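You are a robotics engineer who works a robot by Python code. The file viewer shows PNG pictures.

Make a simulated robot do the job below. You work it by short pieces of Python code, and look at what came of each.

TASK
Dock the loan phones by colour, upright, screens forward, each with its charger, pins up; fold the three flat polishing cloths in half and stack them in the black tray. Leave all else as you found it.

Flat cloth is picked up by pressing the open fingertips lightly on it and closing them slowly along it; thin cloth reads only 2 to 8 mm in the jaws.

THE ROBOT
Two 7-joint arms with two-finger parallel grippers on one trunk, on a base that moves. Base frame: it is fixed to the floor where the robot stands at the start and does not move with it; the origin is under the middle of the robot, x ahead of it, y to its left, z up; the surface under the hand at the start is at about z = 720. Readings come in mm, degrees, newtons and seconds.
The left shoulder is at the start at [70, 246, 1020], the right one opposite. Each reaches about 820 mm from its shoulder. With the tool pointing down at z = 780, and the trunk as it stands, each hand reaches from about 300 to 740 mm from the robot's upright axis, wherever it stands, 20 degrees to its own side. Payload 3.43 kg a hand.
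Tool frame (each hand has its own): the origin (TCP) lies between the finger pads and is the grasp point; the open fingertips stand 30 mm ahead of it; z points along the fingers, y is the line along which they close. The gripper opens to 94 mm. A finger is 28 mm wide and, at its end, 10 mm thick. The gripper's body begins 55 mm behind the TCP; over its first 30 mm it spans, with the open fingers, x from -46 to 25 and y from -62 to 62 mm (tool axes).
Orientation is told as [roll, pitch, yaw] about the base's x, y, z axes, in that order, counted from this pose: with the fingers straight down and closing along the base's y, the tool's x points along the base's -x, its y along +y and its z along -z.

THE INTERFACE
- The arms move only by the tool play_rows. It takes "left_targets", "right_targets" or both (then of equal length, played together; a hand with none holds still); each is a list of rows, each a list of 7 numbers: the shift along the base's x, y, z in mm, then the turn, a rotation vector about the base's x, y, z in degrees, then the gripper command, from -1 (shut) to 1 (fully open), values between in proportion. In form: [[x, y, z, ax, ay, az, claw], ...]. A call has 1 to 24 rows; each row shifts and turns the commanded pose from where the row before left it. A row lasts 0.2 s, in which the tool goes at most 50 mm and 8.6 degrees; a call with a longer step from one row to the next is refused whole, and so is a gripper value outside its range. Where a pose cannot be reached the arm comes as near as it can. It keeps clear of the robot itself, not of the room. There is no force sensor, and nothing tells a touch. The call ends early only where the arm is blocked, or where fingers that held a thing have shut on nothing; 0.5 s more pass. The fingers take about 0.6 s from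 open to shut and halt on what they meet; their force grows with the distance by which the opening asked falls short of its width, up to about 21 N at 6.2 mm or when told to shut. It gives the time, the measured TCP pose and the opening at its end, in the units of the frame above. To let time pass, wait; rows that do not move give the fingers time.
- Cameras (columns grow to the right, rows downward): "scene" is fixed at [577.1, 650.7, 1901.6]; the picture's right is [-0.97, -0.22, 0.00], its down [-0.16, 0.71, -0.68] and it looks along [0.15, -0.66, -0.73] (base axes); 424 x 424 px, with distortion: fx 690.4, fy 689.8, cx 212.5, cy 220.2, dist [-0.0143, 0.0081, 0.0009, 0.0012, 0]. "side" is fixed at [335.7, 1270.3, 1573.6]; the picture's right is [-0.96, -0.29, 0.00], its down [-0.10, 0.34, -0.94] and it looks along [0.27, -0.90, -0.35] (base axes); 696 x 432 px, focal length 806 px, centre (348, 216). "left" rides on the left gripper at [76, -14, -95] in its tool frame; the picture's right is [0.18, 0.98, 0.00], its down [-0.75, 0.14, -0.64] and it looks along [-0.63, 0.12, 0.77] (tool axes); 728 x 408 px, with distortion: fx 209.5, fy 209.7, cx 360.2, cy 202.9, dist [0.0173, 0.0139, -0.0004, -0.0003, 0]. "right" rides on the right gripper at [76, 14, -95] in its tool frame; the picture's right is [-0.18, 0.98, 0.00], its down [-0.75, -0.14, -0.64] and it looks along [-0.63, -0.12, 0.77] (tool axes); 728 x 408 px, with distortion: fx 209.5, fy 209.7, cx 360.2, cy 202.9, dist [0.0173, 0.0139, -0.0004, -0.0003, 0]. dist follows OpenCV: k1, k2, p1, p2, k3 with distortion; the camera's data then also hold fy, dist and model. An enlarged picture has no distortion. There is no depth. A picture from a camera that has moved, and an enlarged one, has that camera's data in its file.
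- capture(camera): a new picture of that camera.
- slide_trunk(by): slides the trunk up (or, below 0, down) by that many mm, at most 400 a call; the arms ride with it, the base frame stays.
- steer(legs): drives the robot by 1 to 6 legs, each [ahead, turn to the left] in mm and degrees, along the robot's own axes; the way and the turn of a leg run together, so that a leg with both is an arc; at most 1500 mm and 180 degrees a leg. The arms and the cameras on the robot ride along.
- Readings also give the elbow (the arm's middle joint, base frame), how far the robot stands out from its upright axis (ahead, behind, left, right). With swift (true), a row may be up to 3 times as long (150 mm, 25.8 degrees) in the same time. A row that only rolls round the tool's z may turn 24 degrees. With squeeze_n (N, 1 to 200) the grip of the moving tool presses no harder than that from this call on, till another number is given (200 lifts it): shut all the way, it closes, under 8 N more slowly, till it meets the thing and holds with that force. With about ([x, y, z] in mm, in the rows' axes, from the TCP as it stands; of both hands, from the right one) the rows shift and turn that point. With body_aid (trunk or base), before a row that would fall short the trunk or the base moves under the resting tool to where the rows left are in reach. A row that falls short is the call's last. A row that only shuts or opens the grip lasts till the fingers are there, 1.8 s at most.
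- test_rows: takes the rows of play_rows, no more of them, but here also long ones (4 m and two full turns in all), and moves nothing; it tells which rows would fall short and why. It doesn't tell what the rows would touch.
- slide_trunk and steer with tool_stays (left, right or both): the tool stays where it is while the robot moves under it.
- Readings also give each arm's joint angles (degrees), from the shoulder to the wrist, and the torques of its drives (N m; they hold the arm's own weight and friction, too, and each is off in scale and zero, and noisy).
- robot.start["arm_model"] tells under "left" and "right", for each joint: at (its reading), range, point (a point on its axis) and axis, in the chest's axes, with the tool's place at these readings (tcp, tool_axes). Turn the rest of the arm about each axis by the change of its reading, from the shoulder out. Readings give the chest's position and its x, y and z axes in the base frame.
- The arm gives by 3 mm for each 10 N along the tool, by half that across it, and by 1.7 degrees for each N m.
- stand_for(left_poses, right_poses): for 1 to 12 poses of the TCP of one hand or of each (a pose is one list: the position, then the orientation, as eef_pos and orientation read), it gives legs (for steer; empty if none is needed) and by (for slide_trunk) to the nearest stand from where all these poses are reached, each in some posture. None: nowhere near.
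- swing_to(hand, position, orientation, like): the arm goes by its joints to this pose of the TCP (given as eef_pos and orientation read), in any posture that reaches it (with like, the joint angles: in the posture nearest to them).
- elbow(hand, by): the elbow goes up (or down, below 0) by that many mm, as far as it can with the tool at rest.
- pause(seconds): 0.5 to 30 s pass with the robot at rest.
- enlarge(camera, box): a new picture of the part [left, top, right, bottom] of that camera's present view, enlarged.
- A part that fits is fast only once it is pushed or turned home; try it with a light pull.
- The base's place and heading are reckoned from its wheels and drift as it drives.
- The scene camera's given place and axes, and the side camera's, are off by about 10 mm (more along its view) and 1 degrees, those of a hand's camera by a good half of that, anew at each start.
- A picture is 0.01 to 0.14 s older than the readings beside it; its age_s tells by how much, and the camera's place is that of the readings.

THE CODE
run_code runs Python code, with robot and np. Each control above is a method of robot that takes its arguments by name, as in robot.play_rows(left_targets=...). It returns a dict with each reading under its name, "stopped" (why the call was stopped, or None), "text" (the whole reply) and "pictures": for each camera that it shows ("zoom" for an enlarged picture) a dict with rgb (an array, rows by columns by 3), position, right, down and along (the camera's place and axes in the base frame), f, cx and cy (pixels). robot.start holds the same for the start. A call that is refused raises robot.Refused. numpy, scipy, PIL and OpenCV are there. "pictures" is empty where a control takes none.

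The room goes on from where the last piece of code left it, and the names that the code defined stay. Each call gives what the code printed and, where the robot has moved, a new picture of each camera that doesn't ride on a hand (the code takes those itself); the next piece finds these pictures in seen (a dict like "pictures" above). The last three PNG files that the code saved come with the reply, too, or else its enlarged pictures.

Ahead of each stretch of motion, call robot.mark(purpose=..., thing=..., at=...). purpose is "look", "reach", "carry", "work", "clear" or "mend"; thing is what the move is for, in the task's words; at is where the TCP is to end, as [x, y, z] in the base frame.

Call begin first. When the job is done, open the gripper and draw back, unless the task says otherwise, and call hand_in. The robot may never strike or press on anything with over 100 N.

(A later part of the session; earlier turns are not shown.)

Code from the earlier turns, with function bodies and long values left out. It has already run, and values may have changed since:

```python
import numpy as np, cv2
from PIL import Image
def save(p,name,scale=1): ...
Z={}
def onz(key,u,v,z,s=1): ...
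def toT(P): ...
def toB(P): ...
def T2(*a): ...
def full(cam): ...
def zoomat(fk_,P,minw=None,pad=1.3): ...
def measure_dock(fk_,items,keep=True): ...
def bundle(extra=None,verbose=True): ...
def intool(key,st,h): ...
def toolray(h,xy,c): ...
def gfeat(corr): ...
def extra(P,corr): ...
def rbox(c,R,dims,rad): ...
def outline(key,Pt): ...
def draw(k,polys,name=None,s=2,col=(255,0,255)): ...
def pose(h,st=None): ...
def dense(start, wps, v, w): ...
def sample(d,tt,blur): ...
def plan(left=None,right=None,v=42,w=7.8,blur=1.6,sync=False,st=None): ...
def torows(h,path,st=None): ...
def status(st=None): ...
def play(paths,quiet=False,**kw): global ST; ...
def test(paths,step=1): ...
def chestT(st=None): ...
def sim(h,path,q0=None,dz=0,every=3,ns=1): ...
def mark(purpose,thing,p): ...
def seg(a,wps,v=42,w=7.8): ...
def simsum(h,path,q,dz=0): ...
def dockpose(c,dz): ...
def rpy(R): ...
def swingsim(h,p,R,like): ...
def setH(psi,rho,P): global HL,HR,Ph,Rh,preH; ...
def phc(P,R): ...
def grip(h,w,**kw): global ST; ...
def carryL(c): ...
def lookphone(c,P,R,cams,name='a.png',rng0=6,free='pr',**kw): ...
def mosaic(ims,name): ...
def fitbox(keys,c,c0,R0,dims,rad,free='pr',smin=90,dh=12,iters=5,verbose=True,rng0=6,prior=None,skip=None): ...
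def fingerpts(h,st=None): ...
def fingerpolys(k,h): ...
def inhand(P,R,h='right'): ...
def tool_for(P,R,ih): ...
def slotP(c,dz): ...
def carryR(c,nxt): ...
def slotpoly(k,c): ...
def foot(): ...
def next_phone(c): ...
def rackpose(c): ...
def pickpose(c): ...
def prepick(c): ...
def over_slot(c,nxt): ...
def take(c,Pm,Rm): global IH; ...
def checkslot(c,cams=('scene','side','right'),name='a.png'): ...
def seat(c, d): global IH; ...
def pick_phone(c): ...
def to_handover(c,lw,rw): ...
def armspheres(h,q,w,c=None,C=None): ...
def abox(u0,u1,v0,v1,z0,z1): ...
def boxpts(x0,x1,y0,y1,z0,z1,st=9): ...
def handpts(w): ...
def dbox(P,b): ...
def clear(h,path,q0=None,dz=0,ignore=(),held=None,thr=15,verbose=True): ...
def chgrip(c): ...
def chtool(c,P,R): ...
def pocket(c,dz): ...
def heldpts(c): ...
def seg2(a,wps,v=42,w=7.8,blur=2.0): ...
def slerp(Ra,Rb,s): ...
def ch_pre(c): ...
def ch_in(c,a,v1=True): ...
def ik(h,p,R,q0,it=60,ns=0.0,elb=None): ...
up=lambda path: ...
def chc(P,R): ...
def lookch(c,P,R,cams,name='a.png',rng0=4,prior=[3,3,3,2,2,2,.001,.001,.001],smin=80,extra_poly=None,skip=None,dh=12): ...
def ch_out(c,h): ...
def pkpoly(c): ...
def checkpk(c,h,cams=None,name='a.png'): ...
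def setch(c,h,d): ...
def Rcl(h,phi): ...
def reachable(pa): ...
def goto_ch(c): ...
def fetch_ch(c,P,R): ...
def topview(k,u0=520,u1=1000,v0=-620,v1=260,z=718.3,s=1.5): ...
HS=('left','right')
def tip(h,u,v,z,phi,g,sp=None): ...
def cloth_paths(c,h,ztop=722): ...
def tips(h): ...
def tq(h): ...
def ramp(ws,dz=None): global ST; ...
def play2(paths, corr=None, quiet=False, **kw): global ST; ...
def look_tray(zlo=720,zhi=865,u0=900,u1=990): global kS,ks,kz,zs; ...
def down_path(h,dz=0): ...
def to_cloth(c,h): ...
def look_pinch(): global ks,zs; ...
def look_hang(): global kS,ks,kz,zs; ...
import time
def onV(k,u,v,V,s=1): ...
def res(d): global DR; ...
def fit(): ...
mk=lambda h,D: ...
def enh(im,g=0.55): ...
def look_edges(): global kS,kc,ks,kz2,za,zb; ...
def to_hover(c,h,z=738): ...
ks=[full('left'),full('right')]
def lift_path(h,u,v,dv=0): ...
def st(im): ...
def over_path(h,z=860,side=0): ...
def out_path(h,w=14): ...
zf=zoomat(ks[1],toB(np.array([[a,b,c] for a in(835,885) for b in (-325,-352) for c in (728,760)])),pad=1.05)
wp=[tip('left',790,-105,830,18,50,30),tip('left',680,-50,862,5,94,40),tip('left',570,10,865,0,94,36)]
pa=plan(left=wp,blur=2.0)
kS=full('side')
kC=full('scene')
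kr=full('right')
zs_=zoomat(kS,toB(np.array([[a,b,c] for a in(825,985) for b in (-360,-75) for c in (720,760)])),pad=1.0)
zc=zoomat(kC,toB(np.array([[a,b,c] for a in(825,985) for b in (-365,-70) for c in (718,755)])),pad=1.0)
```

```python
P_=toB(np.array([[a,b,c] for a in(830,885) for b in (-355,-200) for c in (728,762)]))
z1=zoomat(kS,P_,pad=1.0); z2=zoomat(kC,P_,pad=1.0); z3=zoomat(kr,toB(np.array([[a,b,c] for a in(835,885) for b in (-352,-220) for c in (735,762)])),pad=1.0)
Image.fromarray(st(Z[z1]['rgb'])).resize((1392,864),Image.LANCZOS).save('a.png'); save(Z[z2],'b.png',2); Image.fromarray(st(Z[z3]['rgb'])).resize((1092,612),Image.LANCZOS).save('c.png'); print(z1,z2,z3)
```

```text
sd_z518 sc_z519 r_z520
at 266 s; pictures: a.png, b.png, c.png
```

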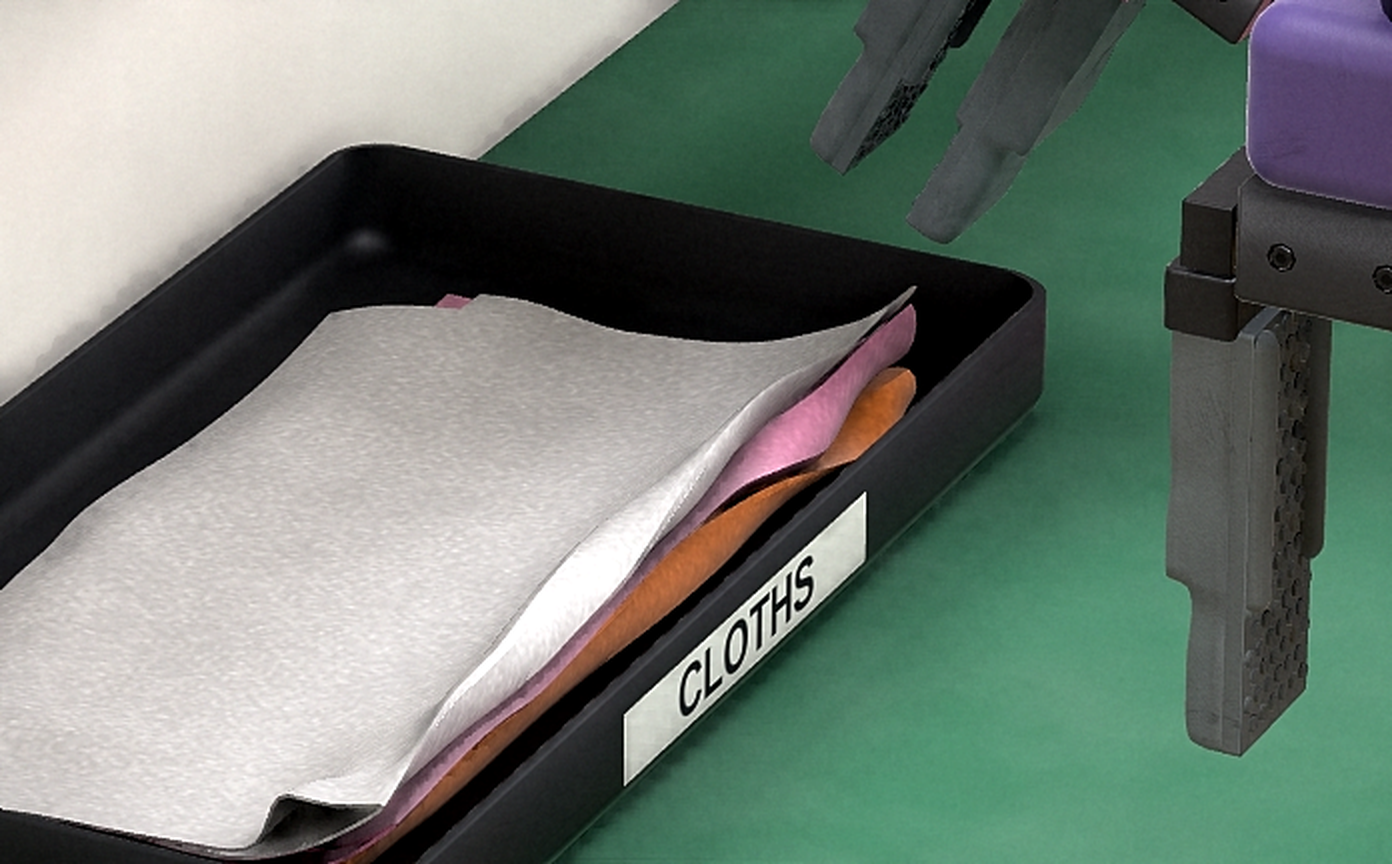

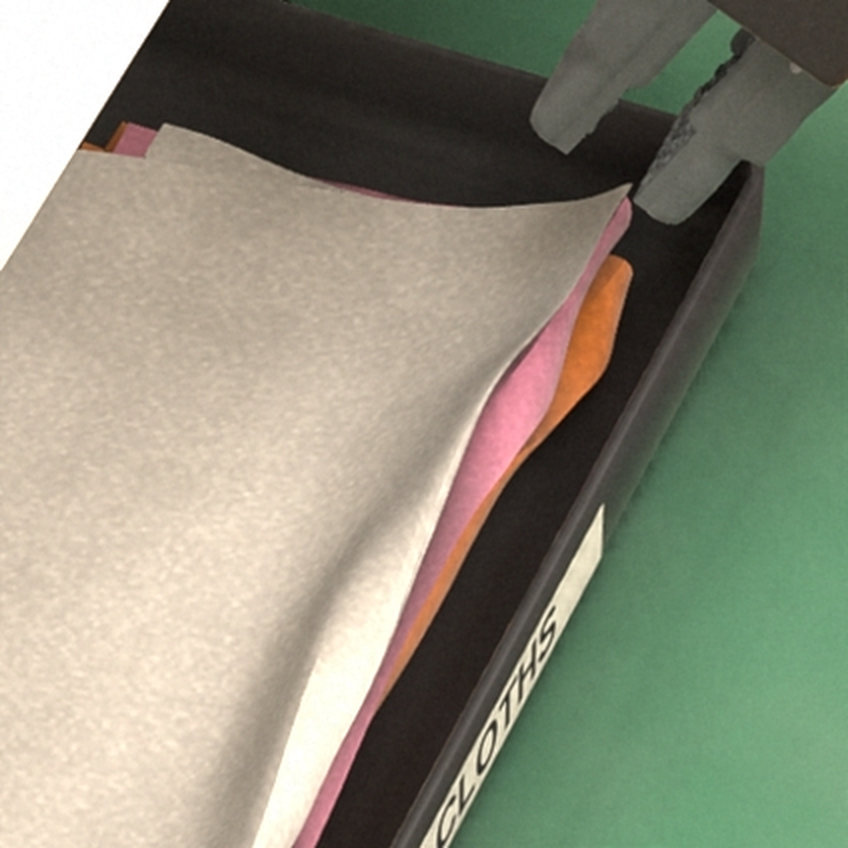

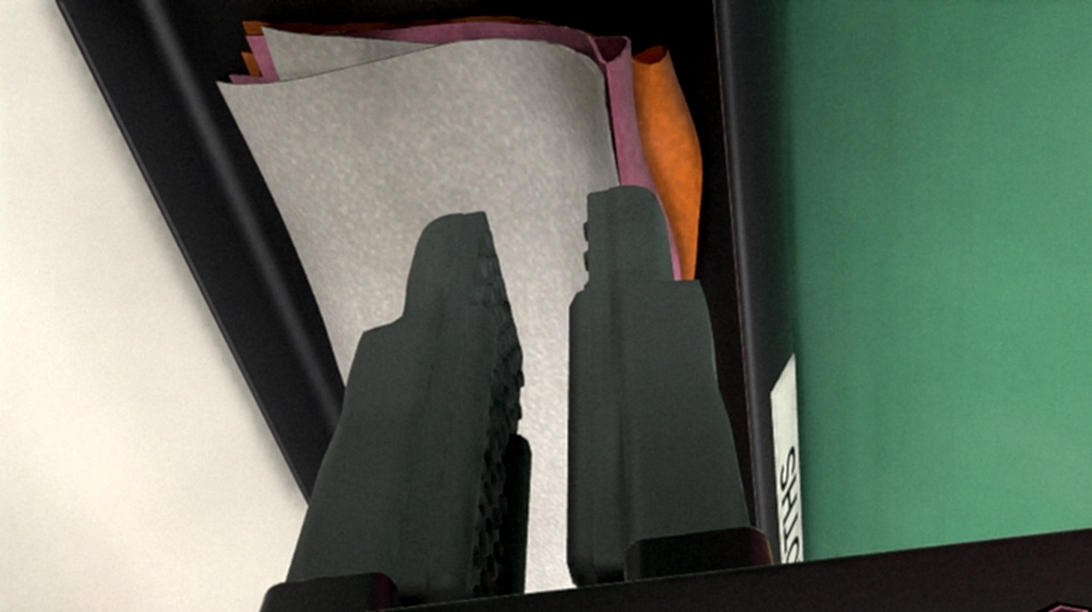

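```python
wp=[tip('right',790,-330,830,18,50,30),tip('right',680,-350,862,5,94,40),tip('right',570,-375,865,0,94,36)]
pa=plan(right=wp,blur=2.0)
clear('right',pa['right'],thr=40)
mark('clear','white polishing cloth',pa['right'][-1][0])
ok=reachable(pa) and play2(pa)
time.sleep(1.0)
kS=full('side'); kC=full('scene'); kr=full('right'); kl=full('left')
PD=toB(np.array([[a,b,c] for a in(850,965) for b in (-590,-140) for c in (1045,1195)]))
d1=zoomat(kS,PD,pad=1.05); d2=zoomat(kC,PD,pad=1.0)
zs_=zoomat(kS,toB(np.array([[a,b,c] for a in(820,990) for b in (-370,-60) for c in (718,750)])),pad=1.05)
save(Z[d1],'a.png',2); save(Z[d2],'b.png',2); save(Z[zs_],'c.png',1.5); print(d1,d2,zs_)
```

```text
right 10 rows; min [ 88.  42.  79. 100.  38.  78. 124.] max [102.  69.  83. 140.  61. 108. 136.] dq 6.0 err 0.0
     close: [('trayF', 'hand', 38, 0), ('shelf', 'wrist', 38, 1)]
right 10 rows; error [0.3 0.3 0.6] [-0.1, -0.2, 0.04]
left [569.6   9.8 894.9] z [-0.002, 0.0, -1.0] y [1.0, -0.003, -0.002] w 93.8 q [135, 58, 50, 138, -49, -88, 5] elb [ 427.  302. 1168.]
right [ 570.3 -374.7  895.6] z [0.003, -0.002, -1.0] y [-1.0, -0.001, -0.003] w 94.1 q [105, 68, 80, 140, 62, 108, 128] elb [ 439. -684. 1091.]
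t 268.5 chest z 1061.1 stopped None
sd_z525 sc_z526 sd_z527
at 268 s; pictures: scene, side, a.png, b.png, c.png
```

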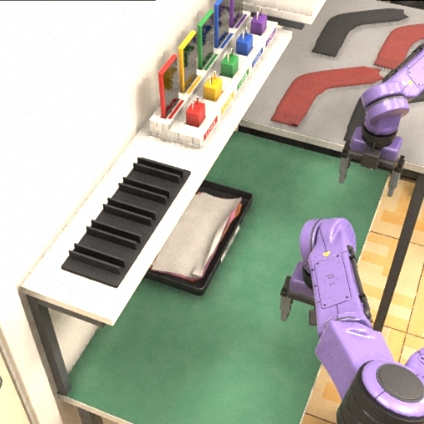

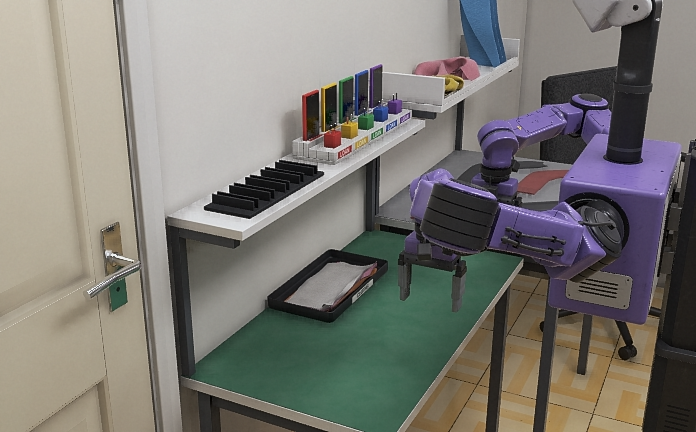

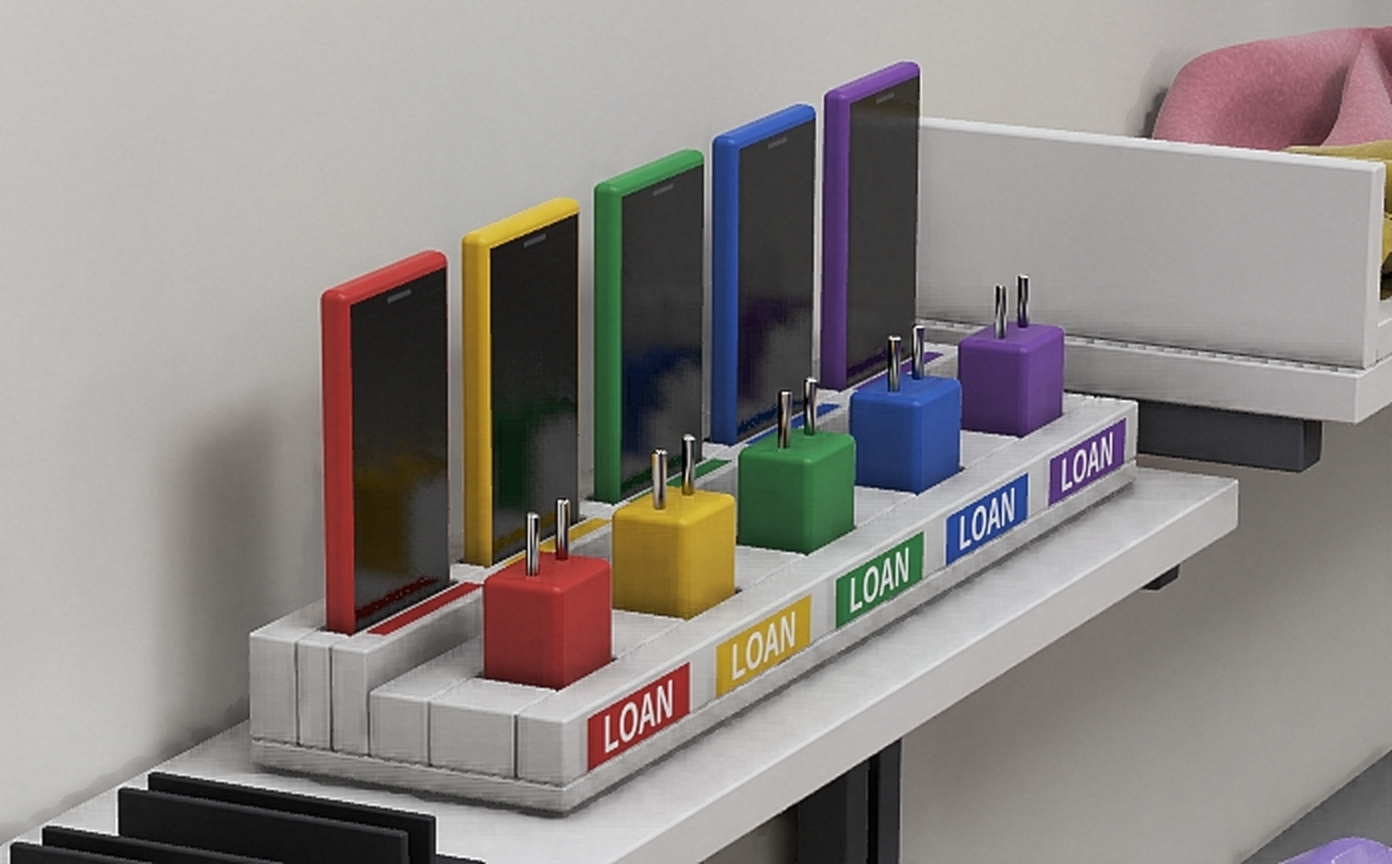

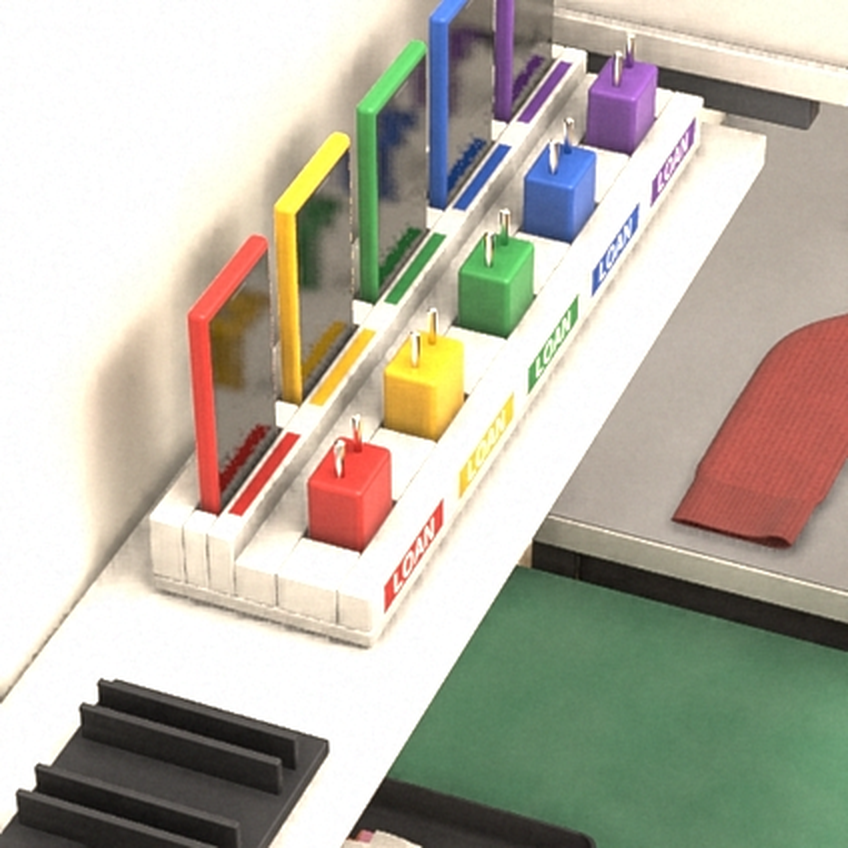

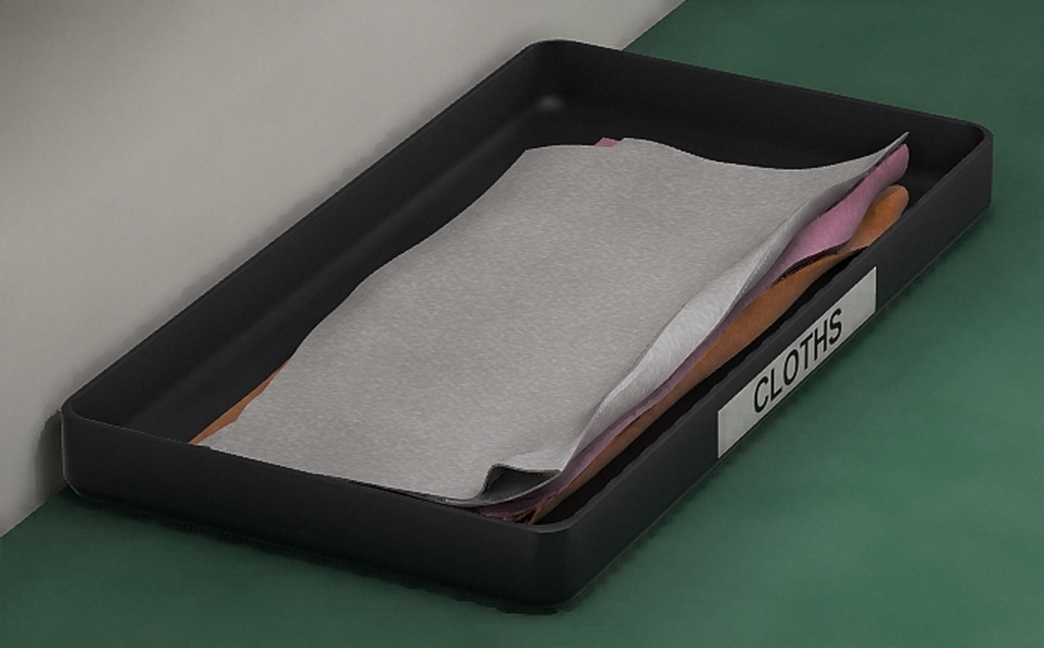

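```python
s0=robot.start['pictures']
A_=np.hstack([s0['side']['rgb'],Z[kS]['rgb']]).astype(np.uint8)
B_=np.hstack([cv2.resize(s0['scene']['rgb'].astype(np.uint8),(696,696)),cv2.resize(Z[kC]['rgb'].astype(np.uint8),(696,696))])
Image.fromarray(np.vstack([A_,B_])).save('a.png')
```

```text
at 268 s; pictures: a.png
```

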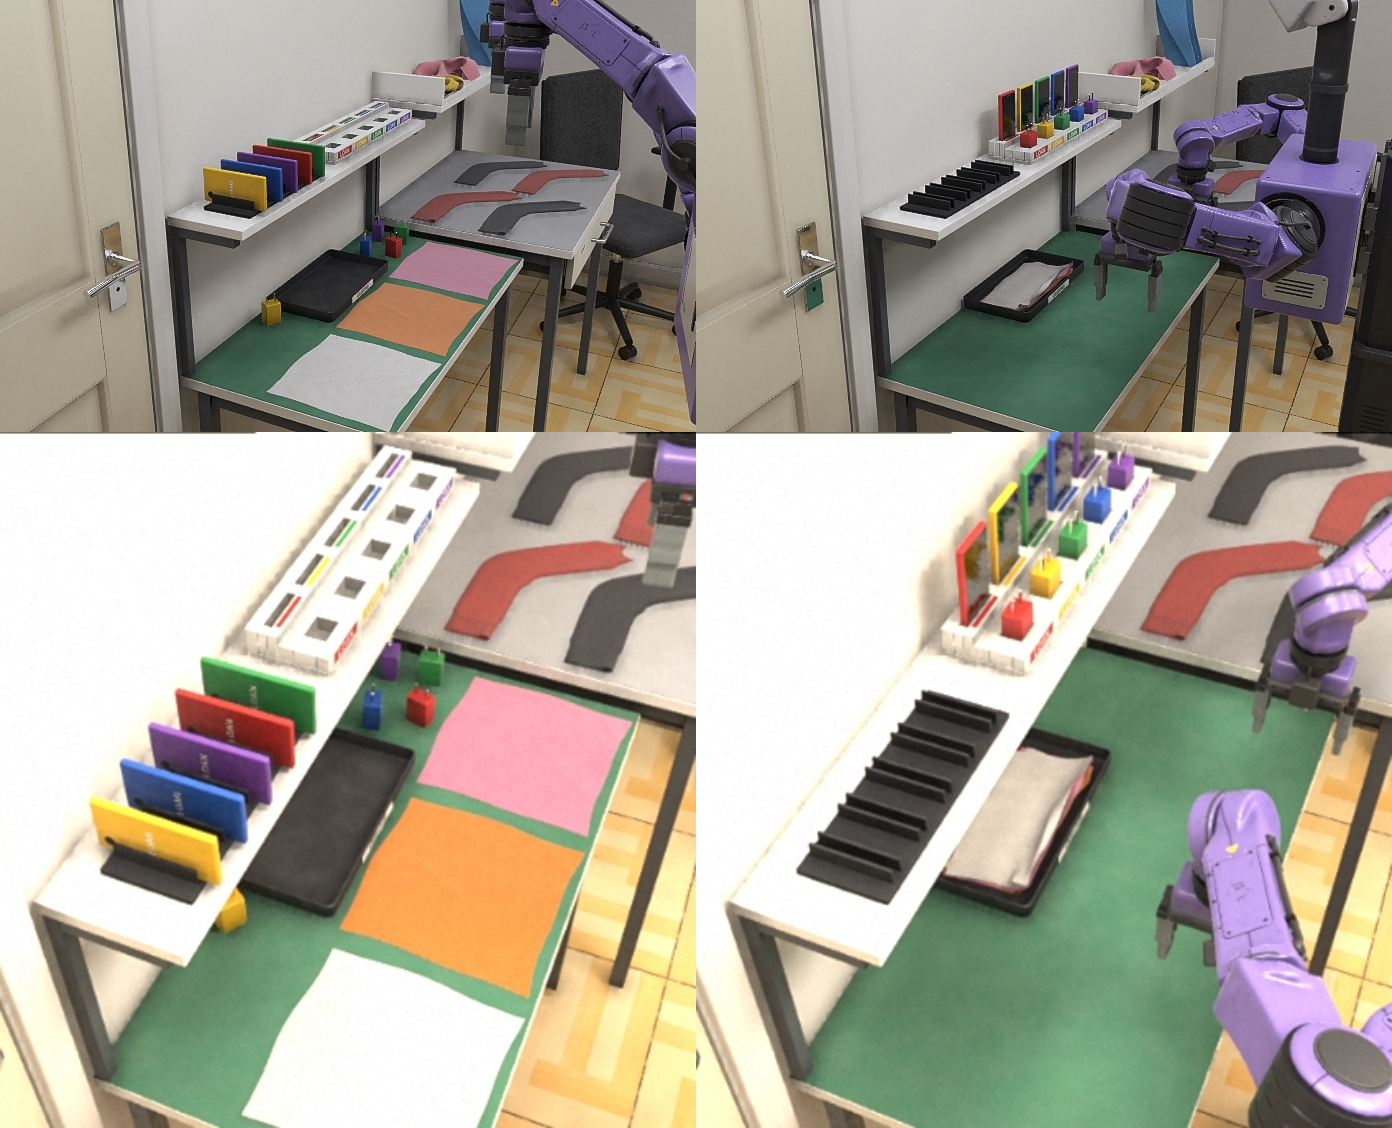

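Request:
hand_in()

```text
Handed in.
```

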